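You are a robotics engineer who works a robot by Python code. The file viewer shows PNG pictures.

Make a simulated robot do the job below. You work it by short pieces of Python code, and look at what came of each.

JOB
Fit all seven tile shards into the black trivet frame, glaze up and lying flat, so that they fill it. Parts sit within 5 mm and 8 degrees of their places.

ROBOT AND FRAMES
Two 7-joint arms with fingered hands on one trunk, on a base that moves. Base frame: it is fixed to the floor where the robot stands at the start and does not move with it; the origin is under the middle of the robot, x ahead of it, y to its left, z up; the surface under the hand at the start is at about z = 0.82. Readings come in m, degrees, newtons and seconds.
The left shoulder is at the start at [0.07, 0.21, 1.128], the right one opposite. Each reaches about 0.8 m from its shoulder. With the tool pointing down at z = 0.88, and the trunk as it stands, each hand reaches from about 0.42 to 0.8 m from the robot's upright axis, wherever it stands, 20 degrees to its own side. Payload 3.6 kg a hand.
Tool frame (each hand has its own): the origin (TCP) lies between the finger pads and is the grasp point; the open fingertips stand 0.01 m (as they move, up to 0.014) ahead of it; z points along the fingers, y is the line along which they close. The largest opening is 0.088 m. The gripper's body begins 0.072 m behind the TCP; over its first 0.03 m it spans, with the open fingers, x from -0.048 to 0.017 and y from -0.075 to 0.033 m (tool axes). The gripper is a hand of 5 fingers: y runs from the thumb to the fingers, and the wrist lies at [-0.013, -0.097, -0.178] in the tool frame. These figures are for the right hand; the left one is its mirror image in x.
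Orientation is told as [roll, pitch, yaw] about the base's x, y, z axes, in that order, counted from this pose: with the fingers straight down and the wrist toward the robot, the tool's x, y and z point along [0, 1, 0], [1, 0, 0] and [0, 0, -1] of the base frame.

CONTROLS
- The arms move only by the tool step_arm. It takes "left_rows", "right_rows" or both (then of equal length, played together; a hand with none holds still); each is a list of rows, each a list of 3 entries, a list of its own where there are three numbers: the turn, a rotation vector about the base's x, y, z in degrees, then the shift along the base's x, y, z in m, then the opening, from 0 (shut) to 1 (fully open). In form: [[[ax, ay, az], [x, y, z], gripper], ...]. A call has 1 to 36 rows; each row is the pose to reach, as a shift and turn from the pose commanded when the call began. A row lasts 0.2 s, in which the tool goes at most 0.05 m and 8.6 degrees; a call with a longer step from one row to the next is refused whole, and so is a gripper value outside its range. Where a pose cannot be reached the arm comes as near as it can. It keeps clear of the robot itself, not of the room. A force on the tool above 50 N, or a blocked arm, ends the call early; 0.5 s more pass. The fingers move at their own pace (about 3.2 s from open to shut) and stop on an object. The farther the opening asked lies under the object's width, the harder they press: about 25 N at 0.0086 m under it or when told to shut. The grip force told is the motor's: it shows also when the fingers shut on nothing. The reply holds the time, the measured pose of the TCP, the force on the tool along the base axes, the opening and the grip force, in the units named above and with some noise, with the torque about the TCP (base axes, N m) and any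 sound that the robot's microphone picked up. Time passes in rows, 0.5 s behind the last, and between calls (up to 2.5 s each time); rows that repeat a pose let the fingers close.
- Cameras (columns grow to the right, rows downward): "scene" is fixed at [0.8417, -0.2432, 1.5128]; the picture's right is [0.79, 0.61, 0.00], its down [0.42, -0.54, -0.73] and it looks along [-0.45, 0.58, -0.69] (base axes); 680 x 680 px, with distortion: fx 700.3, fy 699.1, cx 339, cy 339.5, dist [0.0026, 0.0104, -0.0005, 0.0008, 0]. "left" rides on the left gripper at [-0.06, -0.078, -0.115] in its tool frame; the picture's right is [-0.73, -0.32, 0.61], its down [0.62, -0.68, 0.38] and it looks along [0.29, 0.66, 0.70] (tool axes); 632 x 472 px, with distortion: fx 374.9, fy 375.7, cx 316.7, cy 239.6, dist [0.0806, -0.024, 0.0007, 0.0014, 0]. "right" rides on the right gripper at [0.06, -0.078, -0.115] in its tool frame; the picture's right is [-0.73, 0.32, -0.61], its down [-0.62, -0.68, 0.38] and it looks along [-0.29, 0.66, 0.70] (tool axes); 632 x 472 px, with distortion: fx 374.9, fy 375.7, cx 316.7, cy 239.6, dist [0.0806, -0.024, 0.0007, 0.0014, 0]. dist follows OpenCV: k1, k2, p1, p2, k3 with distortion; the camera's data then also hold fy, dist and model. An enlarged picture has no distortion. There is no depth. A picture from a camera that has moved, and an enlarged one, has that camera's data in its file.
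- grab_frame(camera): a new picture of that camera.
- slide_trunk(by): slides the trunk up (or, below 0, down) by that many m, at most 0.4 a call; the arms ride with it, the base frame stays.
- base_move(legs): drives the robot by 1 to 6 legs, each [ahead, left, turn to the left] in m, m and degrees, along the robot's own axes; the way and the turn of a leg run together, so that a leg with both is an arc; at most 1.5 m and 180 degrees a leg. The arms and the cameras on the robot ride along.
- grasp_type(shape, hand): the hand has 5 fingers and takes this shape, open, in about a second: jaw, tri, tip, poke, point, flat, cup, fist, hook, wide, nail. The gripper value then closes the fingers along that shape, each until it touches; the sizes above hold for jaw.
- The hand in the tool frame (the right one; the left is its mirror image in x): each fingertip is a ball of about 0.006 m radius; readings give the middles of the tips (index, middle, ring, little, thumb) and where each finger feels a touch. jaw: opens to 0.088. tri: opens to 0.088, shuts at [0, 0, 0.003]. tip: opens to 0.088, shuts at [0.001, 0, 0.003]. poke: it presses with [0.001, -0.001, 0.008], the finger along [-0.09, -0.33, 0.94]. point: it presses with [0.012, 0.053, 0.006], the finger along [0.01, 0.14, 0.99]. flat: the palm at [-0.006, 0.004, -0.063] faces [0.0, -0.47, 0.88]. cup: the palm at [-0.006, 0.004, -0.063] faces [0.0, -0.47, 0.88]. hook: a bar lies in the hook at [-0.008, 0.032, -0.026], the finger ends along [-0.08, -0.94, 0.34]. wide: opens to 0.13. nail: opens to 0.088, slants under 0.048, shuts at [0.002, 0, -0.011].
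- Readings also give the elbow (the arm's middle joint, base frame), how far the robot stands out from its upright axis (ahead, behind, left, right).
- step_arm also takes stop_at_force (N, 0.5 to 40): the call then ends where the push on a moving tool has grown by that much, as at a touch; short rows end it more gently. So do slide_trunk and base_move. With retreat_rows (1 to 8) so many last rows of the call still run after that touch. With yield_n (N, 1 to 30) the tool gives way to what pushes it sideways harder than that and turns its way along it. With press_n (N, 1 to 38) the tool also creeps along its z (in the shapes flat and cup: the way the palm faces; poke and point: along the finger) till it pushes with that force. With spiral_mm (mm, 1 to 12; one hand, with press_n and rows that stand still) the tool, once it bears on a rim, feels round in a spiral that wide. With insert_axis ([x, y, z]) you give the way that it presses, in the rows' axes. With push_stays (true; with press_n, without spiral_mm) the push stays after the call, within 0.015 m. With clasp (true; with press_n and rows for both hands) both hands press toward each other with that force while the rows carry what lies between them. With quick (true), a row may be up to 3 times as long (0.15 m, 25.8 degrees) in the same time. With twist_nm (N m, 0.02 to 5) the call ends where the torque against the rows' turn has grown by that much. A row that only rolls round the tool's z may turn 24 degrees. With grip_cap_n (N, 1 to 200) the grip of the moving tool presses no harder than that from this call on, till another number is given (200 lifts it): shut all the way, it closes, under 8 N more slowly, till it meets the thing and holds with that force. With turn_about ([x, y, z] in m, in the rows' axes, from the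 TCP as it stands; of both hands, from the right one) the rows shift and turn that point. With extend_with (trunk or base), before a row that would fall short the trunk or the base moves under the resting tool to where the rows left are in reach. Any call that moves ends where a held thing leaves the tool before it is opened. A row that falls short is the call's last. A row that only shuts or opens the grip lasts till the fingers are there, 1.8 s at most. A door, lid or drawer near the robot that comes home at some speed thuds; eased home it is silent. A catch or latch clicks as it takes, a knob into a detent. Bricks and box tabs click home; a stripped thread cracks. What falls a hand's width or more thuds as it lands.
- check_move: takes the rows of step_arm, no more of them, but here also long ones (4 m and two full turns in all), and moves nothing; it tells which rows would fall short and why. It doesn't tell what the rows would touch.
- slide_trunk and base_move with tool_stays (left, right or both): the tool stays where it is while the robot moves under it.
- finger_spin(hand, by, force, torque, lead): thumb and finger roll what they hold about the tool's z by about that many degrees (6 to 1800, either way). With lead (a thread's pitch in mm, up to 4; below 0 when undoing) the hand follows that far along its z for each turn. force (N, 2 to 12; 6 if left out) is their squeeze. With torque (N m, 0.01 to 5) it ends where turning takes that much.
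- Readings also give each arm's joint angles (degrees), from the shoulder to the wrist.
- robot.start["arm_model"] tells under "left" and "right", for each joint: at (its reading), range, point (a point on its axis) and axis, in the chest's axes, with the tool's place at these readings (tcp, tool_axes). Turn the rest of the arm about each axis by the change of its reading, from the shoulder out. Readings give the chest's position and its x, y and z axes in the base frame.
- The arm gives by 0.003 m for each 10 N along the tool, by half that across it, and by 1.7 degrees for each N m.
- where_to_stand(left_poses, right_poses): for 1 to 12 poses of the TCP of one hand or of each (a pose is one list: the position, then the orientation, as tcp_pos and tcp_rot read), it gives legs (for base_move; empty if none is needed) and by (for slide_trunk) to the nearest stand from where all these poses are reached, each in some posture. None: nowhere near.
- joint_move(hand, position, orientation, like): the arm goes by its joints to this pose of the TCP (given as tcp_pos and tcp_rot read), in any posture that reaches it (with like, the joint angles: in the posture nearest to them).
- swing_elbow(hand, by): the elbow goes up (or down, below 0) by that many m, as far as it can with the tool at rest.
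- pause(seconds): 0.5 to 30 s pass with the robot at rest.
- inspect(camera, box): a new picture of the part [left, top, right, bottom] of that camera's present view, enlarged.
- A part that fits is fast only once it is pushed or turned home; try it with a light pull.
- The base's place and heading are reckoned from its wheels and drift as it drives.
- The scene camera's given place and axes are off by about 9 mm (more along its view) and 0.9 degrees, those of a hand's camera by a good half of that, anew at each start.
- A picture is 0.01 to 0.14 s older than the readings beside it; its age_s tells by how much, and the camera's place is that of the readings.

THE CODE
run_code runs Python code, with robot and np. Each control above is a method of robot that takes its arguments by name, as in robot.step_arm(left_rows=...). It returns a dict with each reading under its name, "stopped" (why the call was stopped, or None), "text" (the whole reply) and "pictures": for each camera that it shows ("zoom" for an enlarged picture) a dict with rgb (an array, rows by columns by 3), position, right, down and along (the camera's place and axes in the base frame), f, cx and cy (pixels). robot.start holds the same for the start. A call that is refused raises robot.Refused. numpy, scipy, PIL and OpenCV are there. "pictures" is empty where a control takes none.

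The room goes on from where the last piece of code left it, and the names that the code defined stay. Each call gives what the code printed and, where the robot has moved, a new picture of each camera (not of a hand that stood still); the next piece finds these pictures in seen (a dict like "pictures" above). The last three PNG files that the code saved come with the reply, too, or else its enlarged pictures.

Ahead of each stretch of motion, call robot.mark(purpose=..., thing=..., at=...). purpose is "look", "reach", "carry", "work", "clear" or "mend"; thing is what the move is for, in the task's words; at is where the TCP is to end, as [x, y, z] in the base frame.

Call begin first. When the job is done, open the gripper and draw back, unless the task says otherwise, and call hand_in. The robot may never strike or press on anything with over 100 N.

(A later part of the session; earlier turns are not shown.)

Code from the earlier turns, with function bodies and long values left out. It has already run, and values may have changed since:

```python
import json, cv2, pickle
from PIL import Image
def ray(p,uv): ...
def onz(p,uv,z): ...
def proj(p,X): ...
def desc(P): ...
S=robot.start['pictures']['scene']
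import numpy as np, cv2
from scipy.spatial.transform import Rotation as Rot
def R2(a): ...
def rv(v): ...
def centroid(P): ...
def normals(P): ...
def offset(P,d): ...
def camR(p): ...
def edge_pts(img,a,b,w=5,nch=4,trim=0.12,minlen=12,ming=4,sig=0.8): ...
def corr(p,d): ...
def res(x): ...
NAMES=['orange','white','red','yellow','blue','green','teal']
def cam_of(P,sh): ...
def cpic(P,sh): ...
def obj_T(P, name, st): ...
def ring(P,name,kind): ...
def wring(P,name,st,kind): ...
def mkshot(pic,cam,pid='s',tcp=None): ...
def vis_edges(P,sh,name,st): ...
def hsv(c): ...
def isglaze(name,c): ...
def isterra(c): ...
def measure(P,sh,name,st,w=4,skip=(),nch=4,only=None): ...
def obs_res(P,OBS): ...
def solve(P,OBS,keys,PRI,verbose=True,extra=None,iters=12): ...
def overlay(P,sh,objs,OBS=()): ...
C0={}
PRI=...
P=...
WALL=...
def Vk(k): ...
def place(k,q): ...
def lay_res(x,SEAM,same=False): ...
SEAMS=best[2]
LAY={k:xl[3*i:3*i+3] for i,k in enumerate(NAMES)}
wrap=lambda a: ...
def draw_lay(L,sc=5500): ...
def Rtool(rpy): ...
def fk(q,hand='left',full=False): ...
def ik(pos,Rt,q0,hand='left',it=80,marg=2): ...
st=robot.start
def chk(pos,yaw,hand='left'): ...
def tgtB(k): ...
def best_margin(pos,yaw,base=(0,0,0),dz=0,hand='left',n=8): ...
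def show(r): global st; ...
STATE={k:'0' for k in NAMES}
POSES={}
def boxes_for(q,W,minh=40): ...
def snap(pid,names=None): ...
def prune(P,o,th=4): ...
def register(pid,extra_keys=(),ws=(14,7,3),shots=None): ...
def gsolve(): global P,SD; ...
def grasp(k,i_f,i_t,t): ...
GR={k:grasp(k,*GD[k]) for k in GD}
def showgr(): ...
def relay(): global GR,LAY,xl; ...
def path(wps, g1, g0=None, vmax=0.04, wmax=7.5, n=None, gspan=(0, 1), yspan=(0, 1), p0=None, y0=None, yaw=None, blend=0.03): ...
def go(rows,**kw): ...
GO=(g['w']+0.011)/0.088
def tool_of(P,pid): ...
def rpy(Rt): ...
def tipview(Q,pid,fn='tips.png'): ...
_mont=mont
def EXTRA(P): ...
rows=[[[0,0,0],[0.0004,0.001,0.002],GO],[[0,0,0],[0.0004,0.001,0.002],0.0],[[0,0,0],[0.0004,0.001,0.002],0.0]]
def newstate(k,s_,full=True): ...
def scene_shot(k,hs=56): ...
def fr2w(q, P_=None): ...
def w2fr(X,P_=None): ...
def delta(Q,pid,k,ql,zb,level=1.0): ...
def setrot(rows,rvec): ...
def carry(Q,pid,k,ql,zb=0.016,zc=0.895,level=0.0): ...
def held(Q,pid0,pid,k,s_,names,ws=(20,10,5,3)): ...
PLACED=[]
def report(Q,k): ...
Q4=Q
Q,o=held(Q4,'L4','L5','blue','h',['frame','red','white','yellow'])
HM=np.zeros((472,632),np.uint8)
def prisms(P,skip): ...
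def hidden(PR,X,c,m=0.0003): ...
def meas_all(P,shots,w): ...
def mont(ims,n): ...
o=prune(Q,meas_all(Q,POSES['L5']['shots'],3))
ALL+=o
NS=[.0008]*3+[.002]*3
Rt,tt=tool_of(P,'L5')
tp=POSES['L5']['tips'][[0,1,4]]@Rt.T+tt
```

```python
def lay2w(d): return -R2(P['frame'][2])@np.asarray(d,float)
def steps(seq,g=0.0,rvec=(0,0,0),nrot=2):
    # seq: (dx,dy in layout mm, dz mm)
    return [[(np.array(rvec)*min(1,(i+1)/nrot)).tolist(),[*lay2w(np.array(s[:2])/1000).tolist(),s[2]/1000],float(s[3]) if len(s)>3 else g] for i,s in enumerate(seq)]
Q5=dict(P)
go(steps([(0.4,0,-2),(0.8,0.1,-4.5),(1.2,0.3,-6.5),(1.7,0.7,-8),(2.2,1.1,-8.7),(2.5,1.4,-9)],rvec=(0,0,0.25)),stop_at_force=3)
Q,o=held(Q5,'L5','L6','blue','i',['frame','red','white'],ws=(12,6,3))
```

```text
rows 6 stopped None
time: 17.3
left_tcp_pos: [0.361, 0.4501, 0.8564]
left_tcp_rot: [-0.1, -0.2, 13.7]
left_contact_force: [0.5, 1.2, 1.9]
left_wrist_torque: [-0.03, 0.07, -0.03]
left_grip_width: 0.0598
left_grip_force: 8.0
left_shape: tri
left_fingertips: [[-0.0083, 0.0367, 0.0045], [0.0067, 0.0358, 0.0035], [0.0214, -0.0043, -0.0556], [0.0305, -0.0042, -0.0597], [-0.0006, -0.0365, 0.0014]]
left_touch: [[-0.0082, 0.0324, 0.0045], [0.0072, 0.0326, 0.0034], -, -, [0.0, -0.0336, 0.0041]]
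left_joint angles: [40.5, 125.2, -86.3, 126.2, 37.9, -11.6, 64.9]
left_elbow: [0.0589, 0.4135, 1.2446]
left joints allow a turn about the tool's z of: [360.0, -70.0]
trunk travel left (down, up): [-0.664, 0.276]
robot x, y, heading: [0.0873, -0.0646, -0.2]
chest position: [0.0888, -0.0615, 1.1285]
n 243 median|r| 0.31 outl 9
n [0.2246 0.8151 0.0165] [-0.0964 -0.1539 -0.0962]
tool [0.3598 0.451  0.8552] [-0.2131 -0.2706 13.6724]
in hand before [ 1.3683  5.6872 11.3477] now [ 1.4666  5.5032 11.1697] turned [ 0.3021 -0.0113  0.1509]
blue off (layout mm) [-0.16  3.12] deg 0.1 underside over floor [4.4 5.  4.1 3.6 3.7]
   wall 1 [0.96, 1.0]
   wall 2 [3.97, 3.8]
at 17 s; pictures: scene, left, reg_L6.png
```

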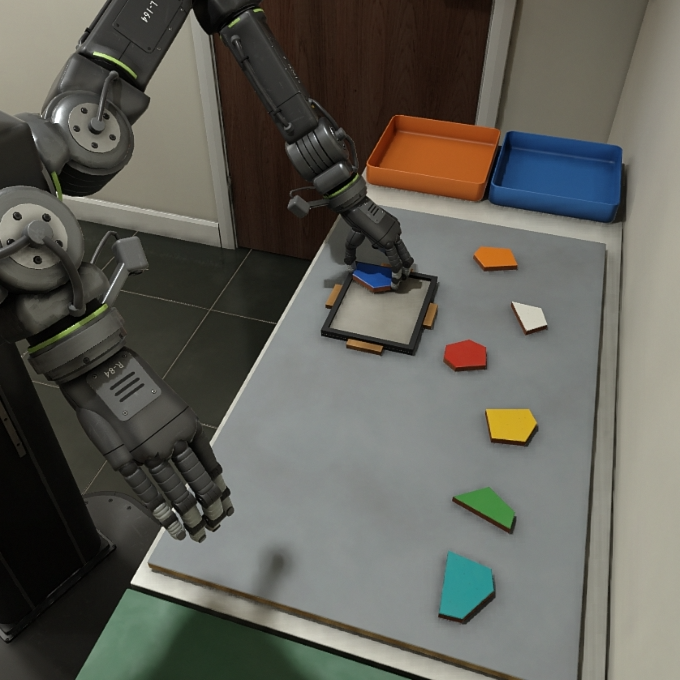

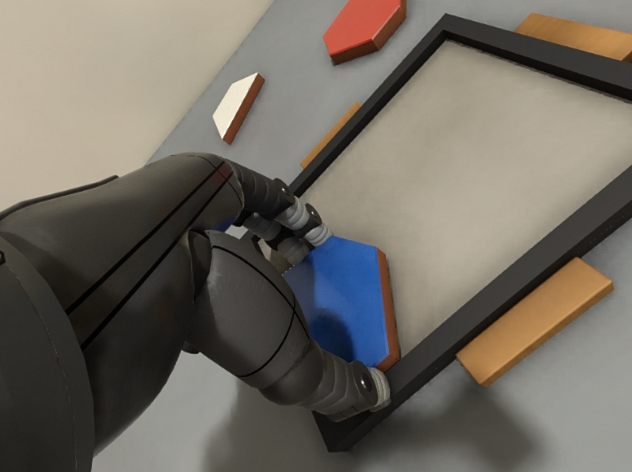

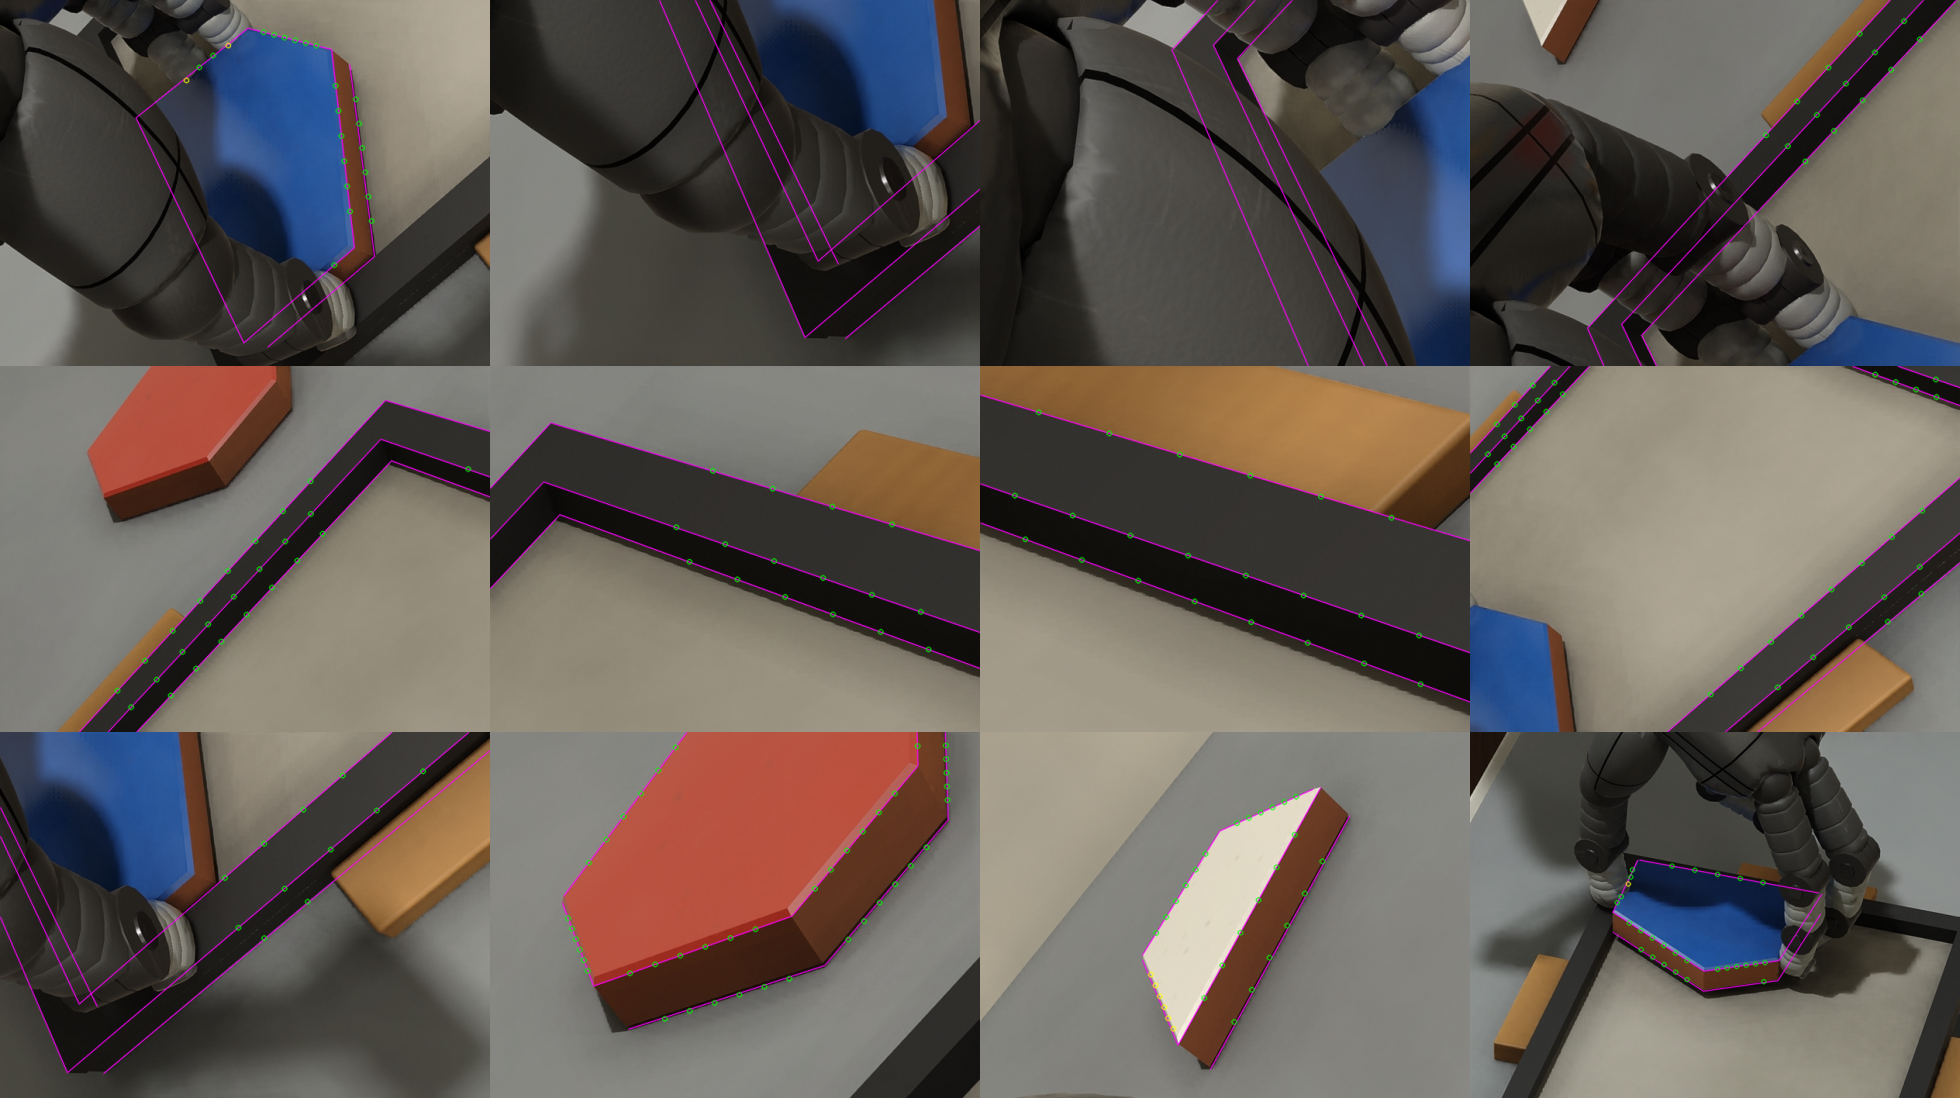

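```python
Q6=Q; ALL+=o; P['p_blue_i']=Q['p_blue_i']; P['n_L6']=Q['n_L6']
go(steps([(0.2,-1.2,0.4),(0.4,-2.4,0.4),(0.5,-3.2,0.4),(0.5,-3.6,0.4)]),stop_at_force=4)
Q,o=held(Q6,'L6','L7','blue','j',['frame','red','white'],ws=(12,6,3))
```

```text
rows 4 stopped None
time: 18.2
left_tcp_pos: [0.3593, 0.4525, 0.856]
left_tcp_rot: [-0.1, -0.2, 13.7]
left_contact_force: [0.9, -0.5, 0.3]
left_wrist_torque: [-0.02, 0.0, 0.0]
left_grip_width: 0.0598
left_grip_force: 7.9
left_shape: tri
left_fingertips: [[-0.0083, 0.0367, 0.0045], [0.0067, 0.0358, 0.0035], [0.0214, -0.0043, -0.0556], [0.0305, -0.0042, -0.0597], [-0.0006, -0.0365, 0.0014]]
left_touch: [[-0.0078, 0.0317, 0.0037], [0.0065, 0.0329, 0.0036], -, -, [-0.0011, -0.0319, 0.0032]]
left_joint angles: [40.2, 125.5, -86.6, 125.9, 38.0, -10.9, 64.7]
left_elbow: [0.0612, 0.4117, 1.2472]
left joints allow a turn about the tool's z of: [360.0, -70.0]
trunk travel left (down, up): [-0.664, 0.276]
robot x, y, heading: [0.0873, -0.0646, -0.2]
chest position: [0.089, -0.0615, 1.1284]
n 243 median|r| 0.32 outl 9
n [0.9856 0.3658 0.0944] [-0.0534 -0.0882 -0.0733]
tool [0.3581 0.4529 0.8553] [-0.212  -0.2454 13.6841]
in hand before [ 1.4666  5.5032 11.1697] now [ 1.136   5.6271 11.1846] turned [ 0.1326 -0.105  -0.4419]
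blue off (layout mm) [0.68 1.05] deg 0.55 underside over floor [4.5 4.9 4.1 3.7 3.9]
   wall 1 [0.16, -0.03]
   wall 2 [2.16, 1.47]
at 18 s; pictures: scene, reg_L7.png
```

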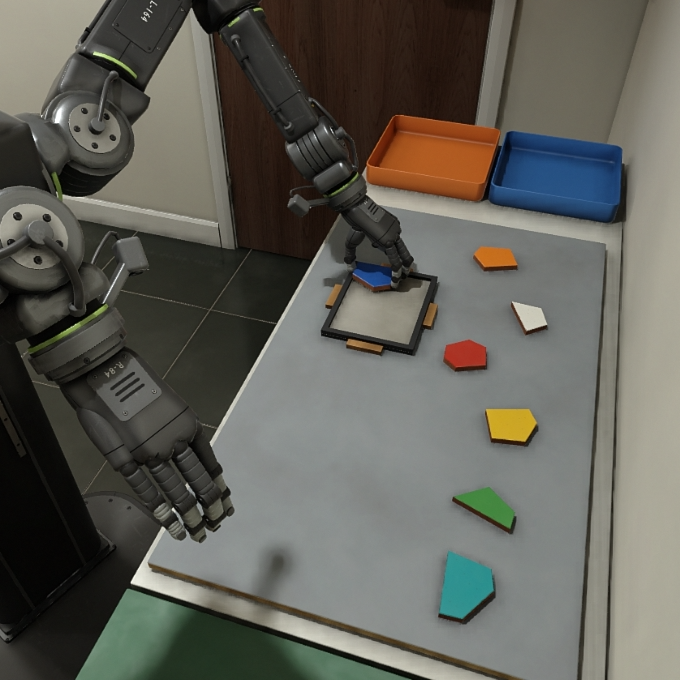

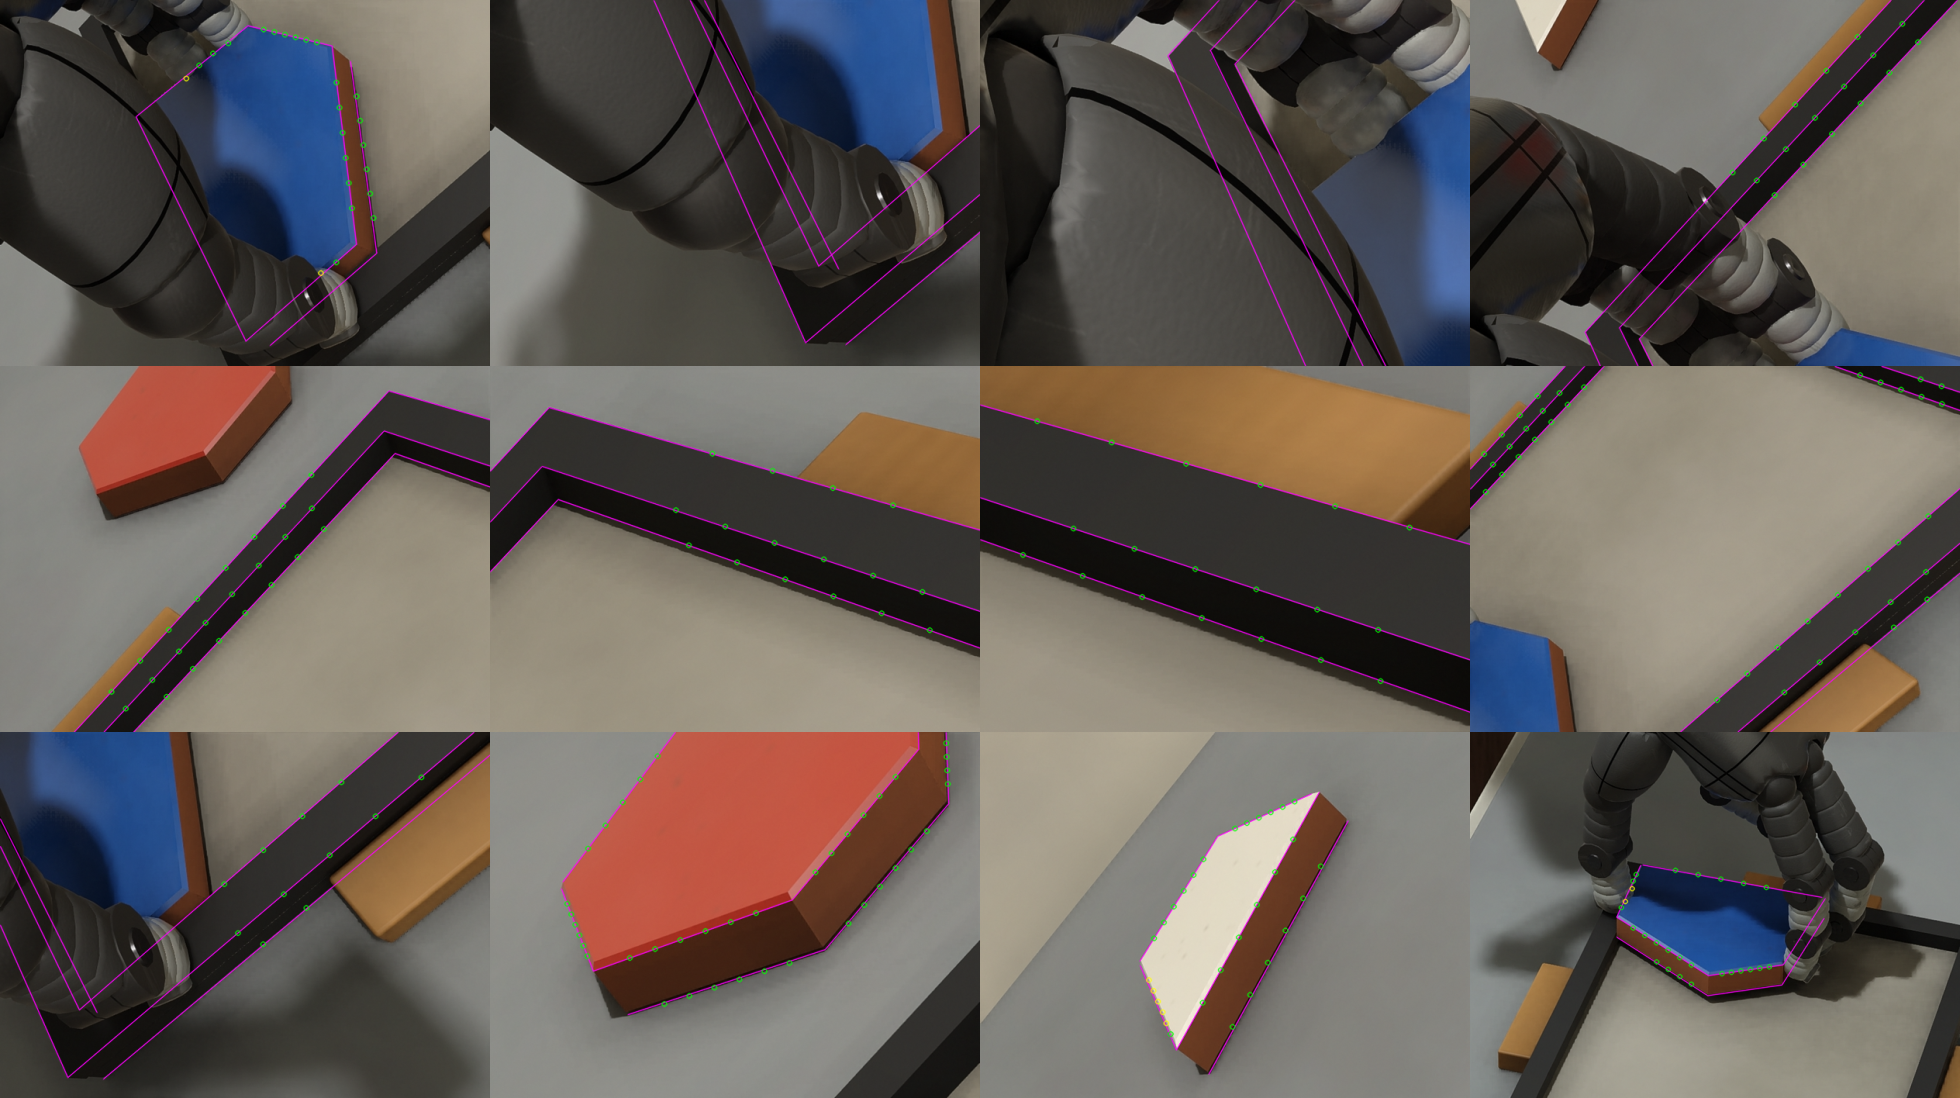

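```python
Q7=Q
go(steps([(-0.1,-0.9,0.1),(-0.15,-1.6,0.1),(-0.15,-1.9,0.1)]),stop_at_force=4)
Q,o=held(Q7,'L7','L8','blue','k',['frame','red','white'],ws=(12,6,3))
```

```text
rows 3 stopped None
time: 19.2
left_tcp_pos: [0.3568, 0.4548, 0.8571]
left_tcp_rot: [-0.1, -0.2, 13.7]
left_contact_force: [0.6, -2.3, 0.5]
left_wrist_torque: [-0.01, -0.02, -0.03]
left_grip_width: 0.0603
left_grip_force: 8.2
left_shape: tri
left_fingertips: [[-0.0083, 0.0367, 0.0045], [0.0062, 0.0374, 0.0029], [0.0214, -0.0043, -0.0556], [0.0305, -0.0042, -0.0597], [0.0006, -0.0359, 0.0035]]
left_touch: [[-0.0086, 0.0315, 0.0039], [0.0075, 0.034, 0.0027], -, -, [0.0005, -0.0309, 0.0029]]
left_joint angles: [39.9, 125.6, -86.5, 125.5, 38.1, -10.2, 64.6]
left_elbow: [0.0592, 0.4121, 1.2492]
left joints allow a turn about the tool's z of: [360.0, -70.0]
trunk travel left (down, up): [-0.664, 0.276]
robot x, y, heading: [0.0873, -0.0646, -0.2]
chest position: [0.0889, -0.0618, 1.1284]
n 242 median|r| 0.30 outl 8
n [1.6392 0.382  0.1717] [-0.0655 -0.1932 -0.0784]
tool [0.3572 0.455  0.8554] [-0.2463 -0.3091 13.6271]
in hand before [ 1.136   5.6271 11.1846] now [ 0.9631  5.6687 11.2569] turned [-0.1589 -0.9696  0.4464]
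blue off (layout mm) [ 0.74 -1.  ] deg 0.05 underside over floor [4.1 4.6 4.5 4.3 4.1]
   wall 1 [0.05, 0.13]
   wall 2 [-0.18, -0.29]
at 19 s; pictures: scene, reg_L8.png
```

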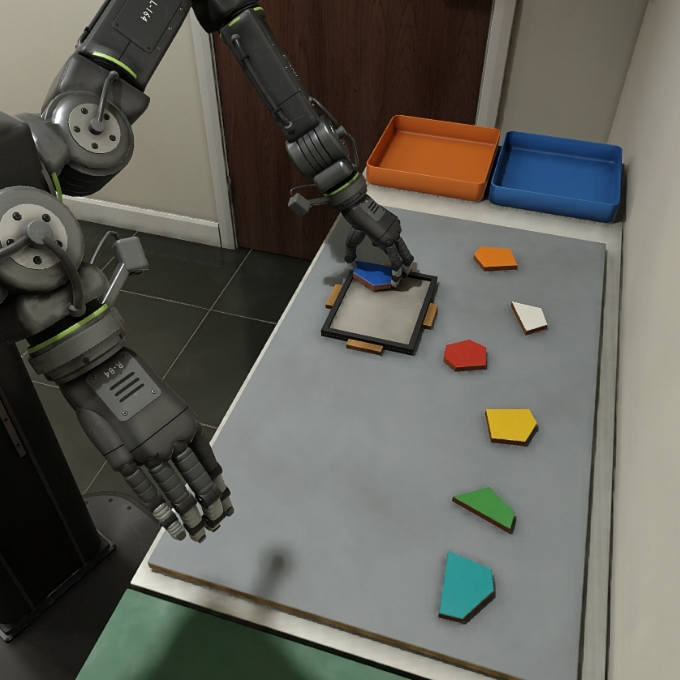

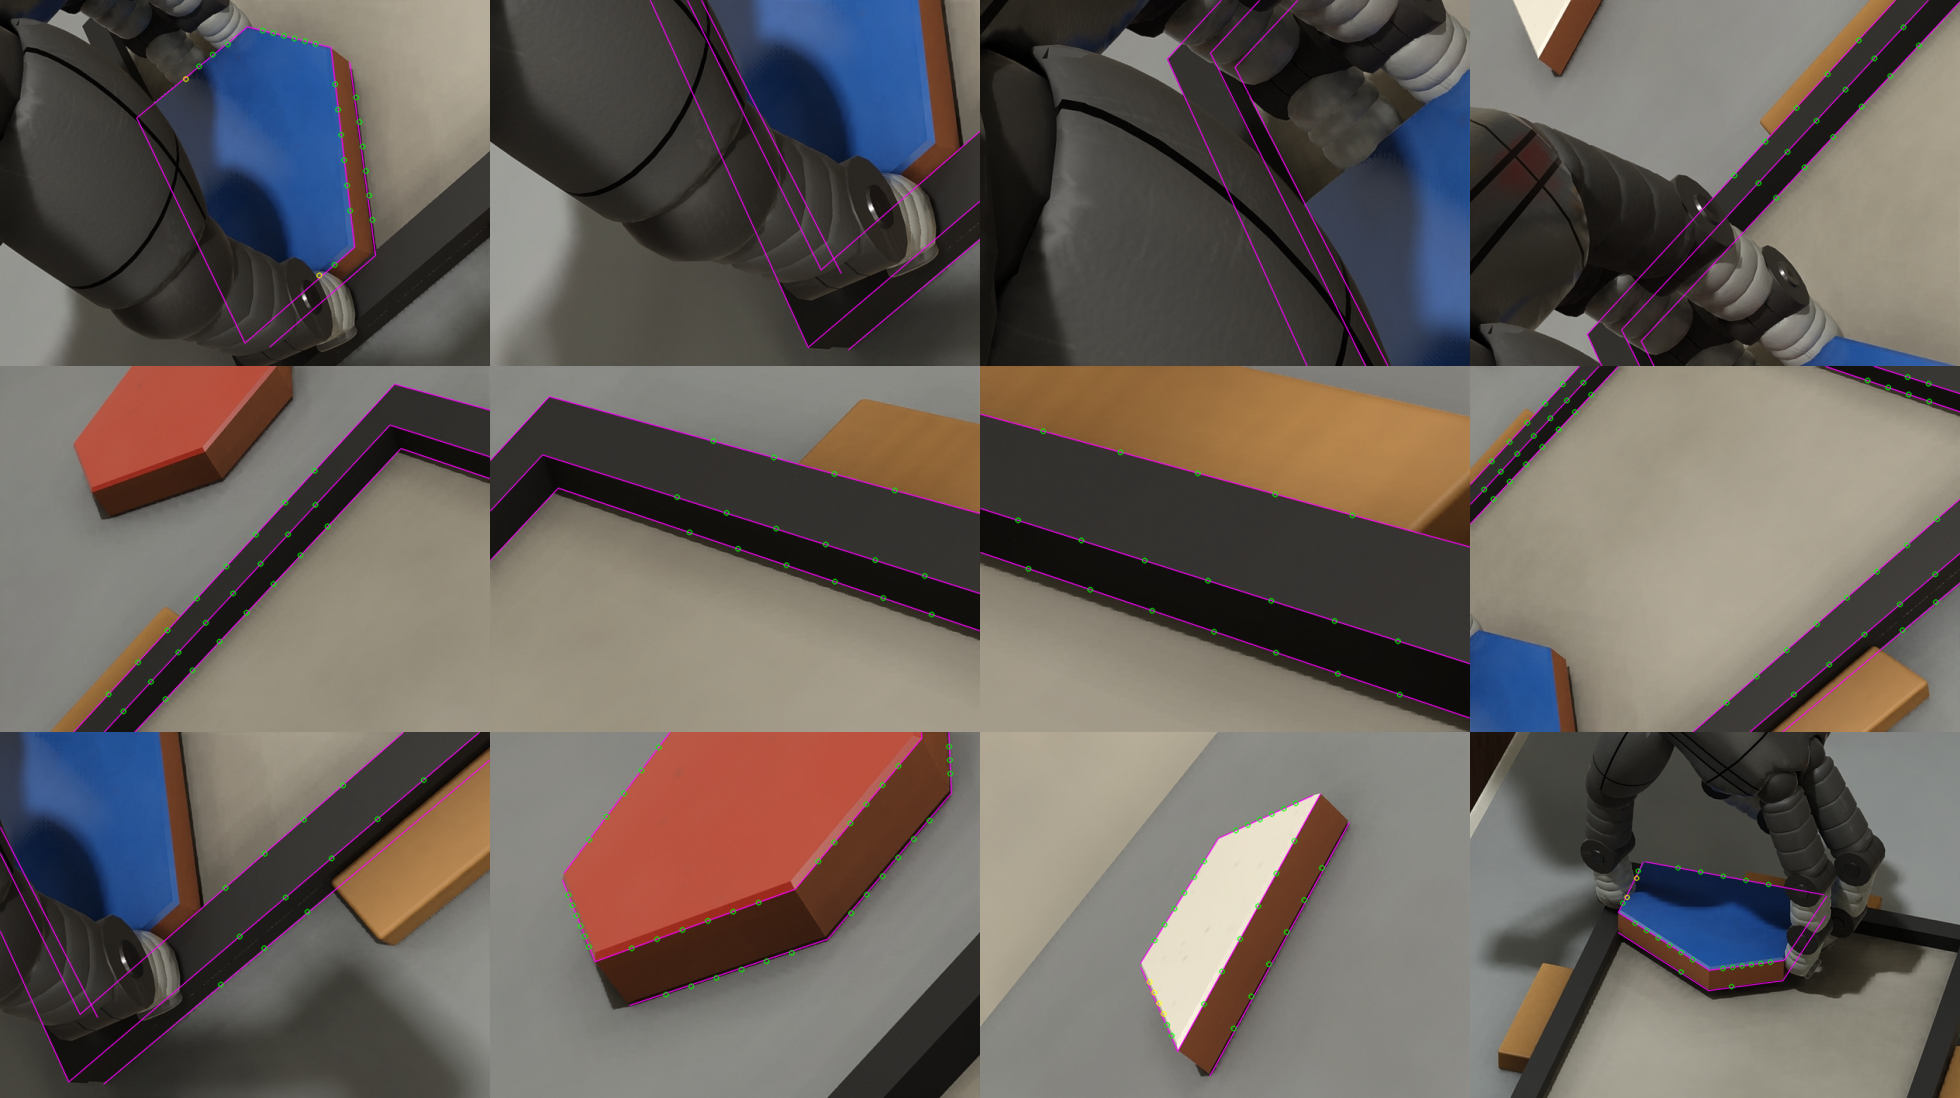

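```python
def settle(Q,k,pid,names):
    key='p_%s_f'%k; P[key]=Q['p_%s_%s'%(k,STATE[k])][:3].copy(); STATE[k]='f'
    snap(pid,[k]+names).append(scene_shot(k)); Q2,o=register(pid,[key],ws=(16,8,4,3))
    P[key]=Q2[key]; report(Q2,k); return Q2,o
Q8=Q
robot.mark(purpose='clear',thing='blue tile shard',at=[*st['left_tcp_pos'][:2],0.89])
GREL=(GR['blue']['w']+0.005)/0.088
go(steps([(0,0,0,GREL),(0,0,0,GREL)]))
Q,o=settle(Q8,'blue','L9',['frame','red','white'])
```

```text
rows 2 stopped None
time: 20.9
left_tcp_pos: [0.3577, 0.456, 0.8568]
left_tcp_rot: [-0.1, -0.2, 13.7]
left_contact_force: [-0.1, -1.1, 0.4]
left_mean force: [0.09, -0.42, 0.09]
left_wrist_torque: [0.02, -0.02, 0.0]
left_grip_width: 0.0692
left_grip_force: 0.1
left_shape: tri
left_fingertips: [[-0.0069, 0.042, 0.0046], [0.0065, 0.041, 0.0029], [0.0216, -0.0057, -0.0476], [0.03, -0.0055, -0.0545], [0.0001, -0.0411, 0.0026]]
left_joint angles: [39.8, 125.6, -86.5, 125.4, 38.1, -10.2, 64.6]
left_elbow: [0.0592, 0.4121, 1.2492]
left joints allow a turn about the tool's z of: [360.0, -70.0]
trunk travel left (down, up): [-0.664, 0.276]
robot x, y, heading: [0.0873, -0.0646, -0.2]
chest position: [0.0888, -0.0615, 1.1284]
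n 250 median|r| 0.40 outl 5
n [-0.3995  0.4275  0.5642] [-0.0831 -0.0084  0.0648]
blue off (layout mm) [ 0.79 -1.11] deg 0.0 underside over floor [0. 0. 0. 0. 0.]
   wall 1 [-0.01, 0.09]
   wall 2 [-0.32, -0.38]
at 21 s; pictures: scene, left, reg_L9.png
```

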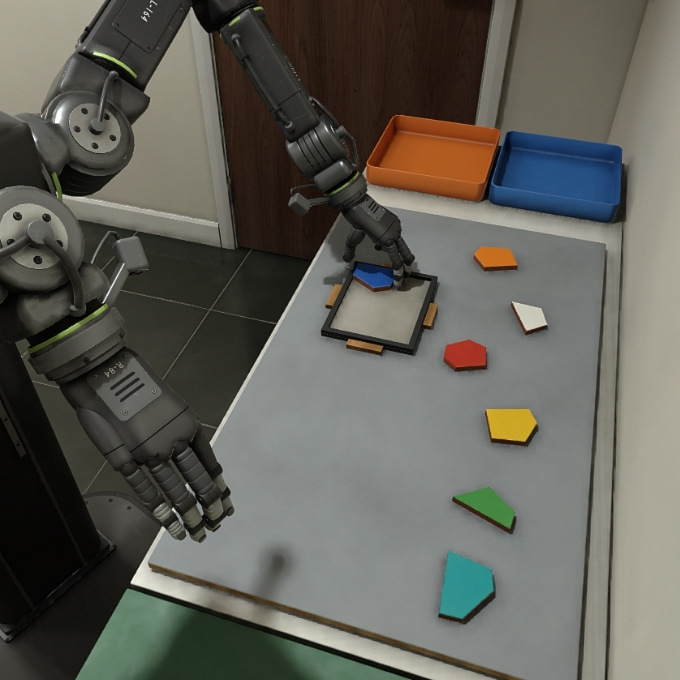

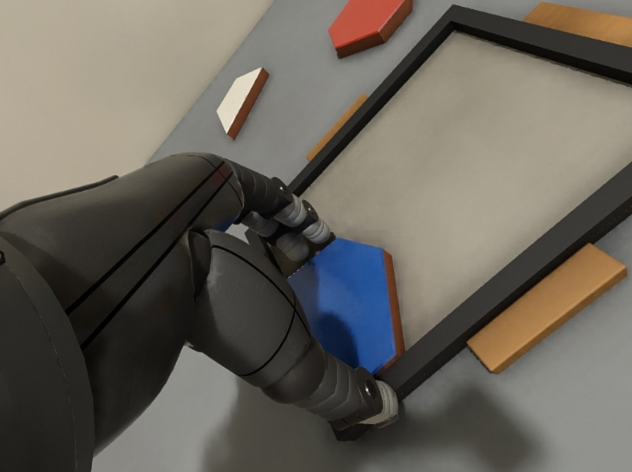

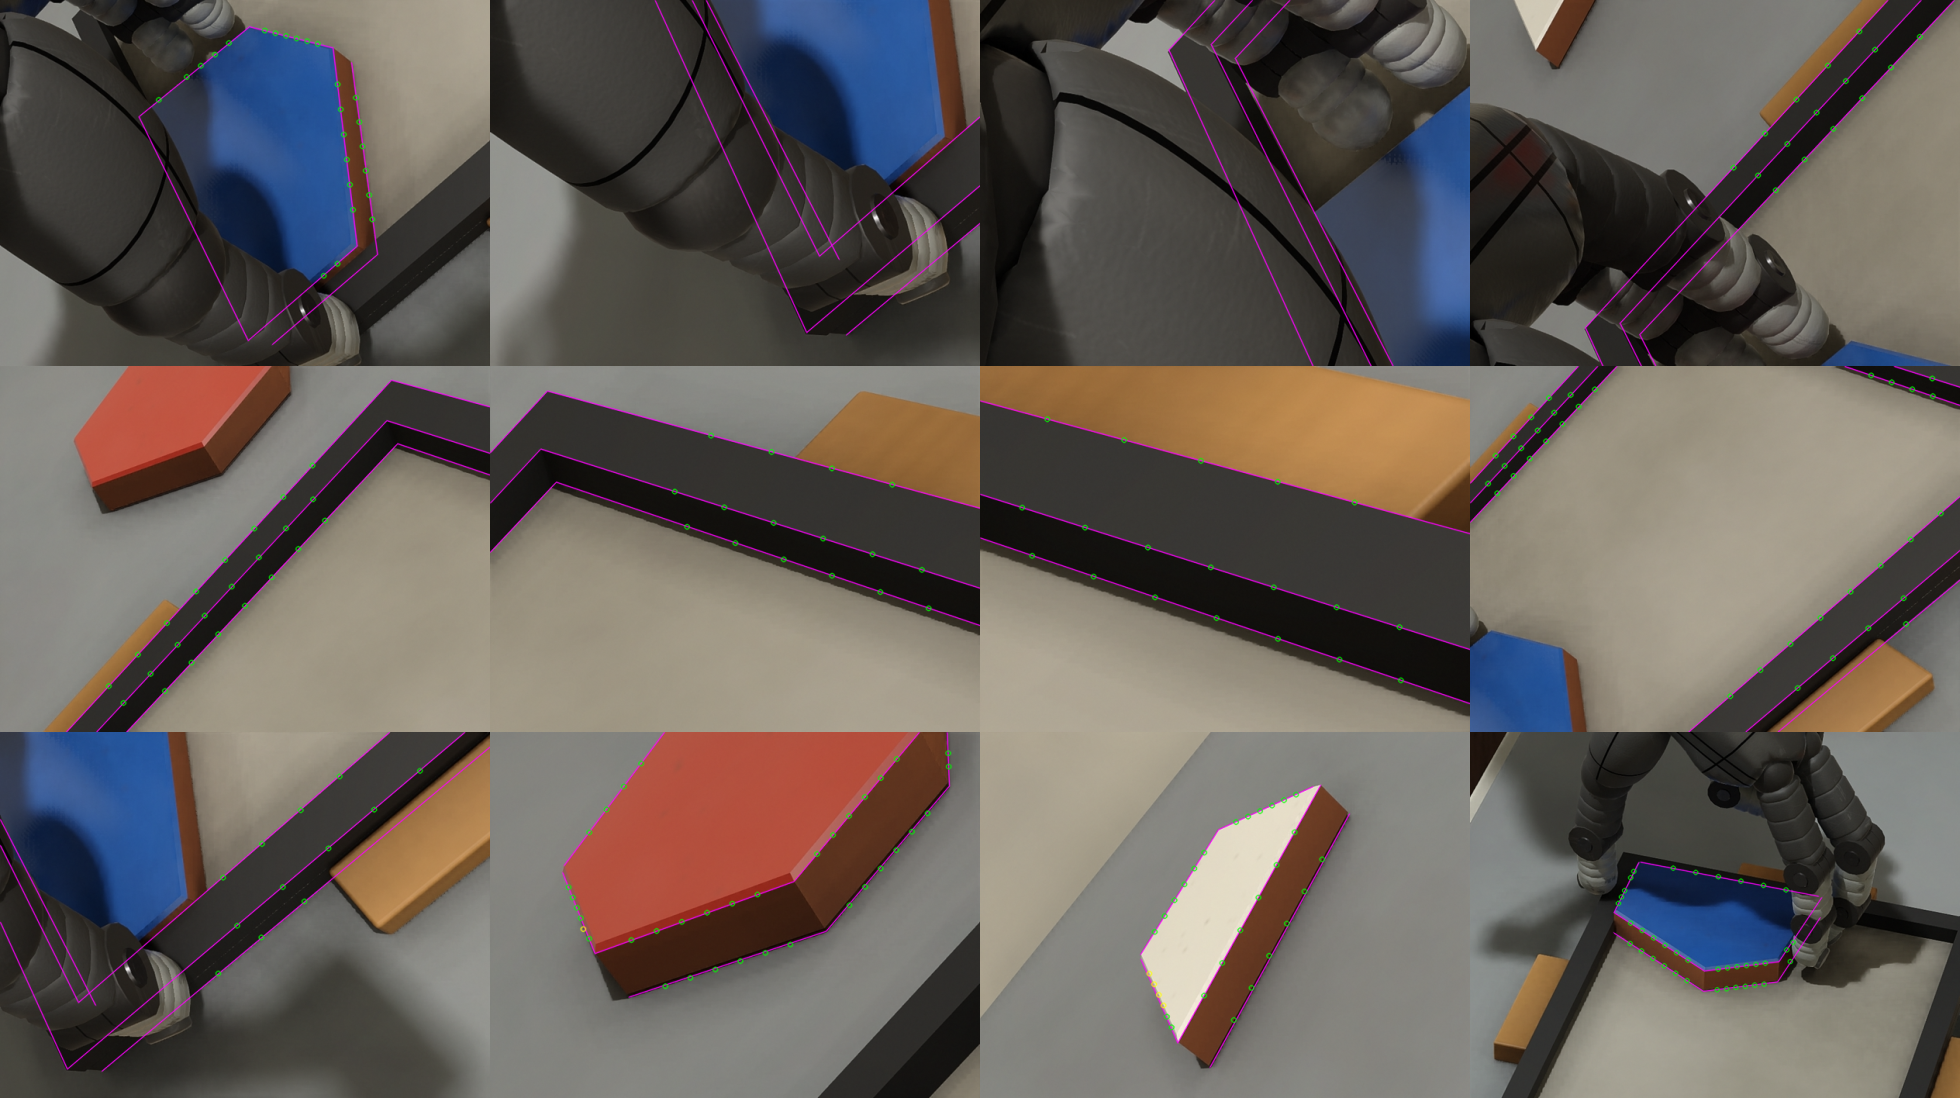

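```python
PLACED.append('blue')
keep={k_:P[k_] for k_ in ('p_blue_f',)}
gsolve(); relay(); P.update(keep)
def free_keys():
    ks=['frame']+['p_%s_f'%k for k in PLACED]
    for k_ in ks: PRI[k_]=(P[k_].copy(),[.001,.001,.01])
    return ks
def adopt(Q):
    for k_ in free_keys(): P[k_]=Q[k_]
def others(k): return ['frame']+[n for n in NAMES if n!=k]
def scene_frame_shots(extra=()):
    sh=scene_shot('frame',64)[0]
    return [(sh,n,STATE[n]) for n in ['frame']+PLACED+list(extra)]
def register(pid,extra_keys=(),ws=(14,7,3),shots=None,main=None):
    shots=shots or POSES[pid]['shots']; Q=P; pr=dict(PRI); pr['n_'+pid]=(0,[.002]*3+[.003]*3)
    for w in ws:
        o=meas_all(Q,[s for s in shots if s[0]['cam']=='left'],w)+meas_all(Q,[s for s in shots if s[0]['cam']!='left' and s[1]==main],min(w,8))+meas_all(Q,[s for s in shots if s[0]['cam']!='left' and s[1]!=main],3)
        ek=list(extra_keys) if w<=6 else [e for e in extra_keys if main and main in e]
        Q,sd=solve(Q,o,['n_'+pid,*ek],pr,verbose=(w==ws[-1]))
    print('n',Q['n_'+pid][:3]*1000,np.degrees(Q['n_'+pid][3:]))
    sel=[s for s in shots if s[1]==main] if main else shots
    ims=[overlay(Q,sh,[(k,s_)],o) for sh,k,s_ in sel]
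    Image.fromarray(mont(ims,3)).save('reg_%s.png'%pid)
    return Q,prune(Q,o)
def held(Q,pid0,pid,k,s_,ws=(20,10,5,3)):
    Rt,tt=tool_of(Q,pid0); Rp,tp=obj_T(Q,k,STATE[k])
    snap(pid,[k])
    R1,t1=tool_of(P,pid); Rn=R1@Rt.T@Rp; tn=t1+R1@Rt.T@(tp-tt)
    a=np.arctan2(Rn[1,0],Rn[0,0]); tl=Rot.from_matrix(Rn@rv([0,0,-a])).as_rotvec()
    key='p_%s_%s'%(k,s_); P[key]=np.array([tn[0],tn[1],a,tn[2],tl[0],tl[1]]); STATE[k]=s_
    PRI[key]=(P[key].copy(),[.004,.004,.03,.004,.03,.03])
    snap(pid,[k]+others(k)).extend([scene_shot(k)]+scene_frame_shots()); Q2,o=register(pid,[key]+free_keys(),ws=ws,main=k)
    R1,t1=tool_of(Q2,pid); Rn,tn=obj_T(Q2,k,s_)
    print('tool',t1,rpy(R1)); print('in hand before',Rt.T@(tp-tt)*1000,'now',R1.T@(tn-t1)*1000,'turned',np.degrees(Rot.from_matrix((R1.T@Rn)@(Rt.T@Rp).T).as_rotvec()))
    print('frame moved',(Q2['frame']-P['frame'])*[1000,1000,57.3]); report(Q2,k); return Q2,o
def settle(Q,k,pid):
    key='p_%s_f'%k; P[key]=Q['p_%s_%s'%(k,STATE[k])][:3].copy(); STATE[k]='f'
    snap(pid,[k]+others(k)).extend([scene_shot(k)]+scene_frame_shots()); Q2,o=register(pid,[key]+[f for f in free_keys() if f!=key],ws=(16,8,4,3),main=k)
    if k not in PLACED: PLACED.append(k)
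    adopt(Q2)
    for n in PLACED: report(Q2,n)
    return Q2,o
GZ=0.012
def at_piece(k,pid):
    snap(pid,[k]+others(k)).append(scene_shot(k)); Q,o=register(pid,ws=(24,12,6,3),main=k)
    Rt,t=tool_of(Q,pid); g=GR[k]; err=np.r_[C0[k]+g['c'],P['z0'][0]+GZ]-t
    print('tool',t,rpy(Rt),'to go (mm)',err*1000,'in tool',Rt.T@err*1000,'yaw',g['yaw']); return Q,err
def reach(k,tnow,g0,zc=0.895,dz=0.0007,extra=0.012):
    g=GR[k]; tgt=np.r_[C0[k]+g['c'],P['z0'][0]+GZ+dz]; p0=np.array(tnow)
    robot.mark(purpose='reach',thing=k+' tile shard',at=tgt.tolist())
    rows=path([[*p0[:2],zc],[*tgt[:2],zc+0.005],tgt+[0,0,0.002]],(g['w']+extra)/0.088,g0,p0=p0,yaw=g['yaw'],gspan=(0.15,0.7),yspan=(0.06,0.9),vmax=0.036,blend=0.035)
    last=json.loads(json.dumps(rows[-1])); last[1][2]-=0.002
    return rows+[last]
Q,o=settle(P,'blue','L9')
rows=reach('yellow',tool_of(Q,'L9')[1],GREL); print(np.array([r_[1] for r_ in rows])[[0,1,2,3,-5,-4,-3,-2,-1]])
if go(rows): Q,err=at_piece('yellow','Y0')
```

```text
n 1213 median|r| 0.29 outl 18
c_left [-0.0047  0.0024 -0.0081  0.0054 -0.0016 -0.0051] [0.0003 0.0004 0.0004 0.0014 0.0011 0.0015]
z0 [0.834] [0.0006]
h [0.009  0.0009 0.0009] [0.     0.0001 0.0001]
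fh [0.0059 0.0118] [0.0001 0.    ]
frame [0.4017 0.4137 0.3624] [0.0005 0.0005 0.0019]
fd [0.0579 0.0758 0.008 ] [0.0001 0.0001 0.    ]
gaps [0.8086 1.147 ] rms 0.085
n 416 median|r| 0.24 outl 9
n [-0.3924  0.3501  0.5153] [-0.059   0.0114  0.0572]
blue off (layout mm) [ 0.81 -0.96] deg -0.03 underside over floor [0. 0. 0. 0. 0.]
   wall 1 [-0.04, 0.07]
   wall 2 [-0.18, -0.23]
[[ 0.      0.      0.0036]
 [ 0.0001 -0.0001  0.0145]
 [ 0.0064 -0.0026  0.0309]
 [ 0.0279 -0.0114  0.0397]
 [ 0.298  -0.1219  0.0255]
 [ 0.3003 -0.1228  0.0076]
 [ 0.3003 -0.1228 -0.0033]
 [ 0.3003 -0.1228 -0.0069]
 [ 0.3003 -0.1228 -0.0089]]
rows 17 stopped None
time: 24.7
left_tcp_pos: [0.6582, 0.3332, 0.8477]
left_tcp_rot: [-0.1, -0.4, 51.2]
left_contact_force: [-0.2, -0.6, -0.3]
left_wrist_torque: [-0.01, 0.01, 0.0]
left_grip_width: 0.0692
left_grip_force: 0.0
left_shape: tri
left_fingertips: [[-0.0069, 0.042, 0.0046], [0.0065, 0.041, 0.0029], [0.0215, -0.0064, -0.0463], [0.0313, -0.0052, -0.0531], [-0.0001, -0.0403, 0.0031]]
left_joint angles: [85.9, 59.5, -102.7, 93.0, 47.9, -74.5, 96.4]
left_elbow: [0.3387, 0.3961, 1.1087]
left joints allow a turn about the tool's z of: [130.0, -60.0]
trunk travel left (down, up): [-0.664, 0.276]
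robot x, y, heading: [0.0873, -0.0646, -0.2]
chest position: [0.0906, -0.0626, 1.1284]
n 86 median|r| 0.61 outl 0
n [0.0653 1.0551 0.2879] [-0.0718  0.1366  0.1312]
tool [0.6578 0.3339 0.8468] [ 0.1063 -0.1141 51.2098] to go (mm) [-0.7321 -1.2405 -0.7927] in tool [-0.208  -1.4271  0.7895] yaw 51.114470305064266
at 25 s; pictures: scene, left, reg_L9.png, reg_Y0.png
```

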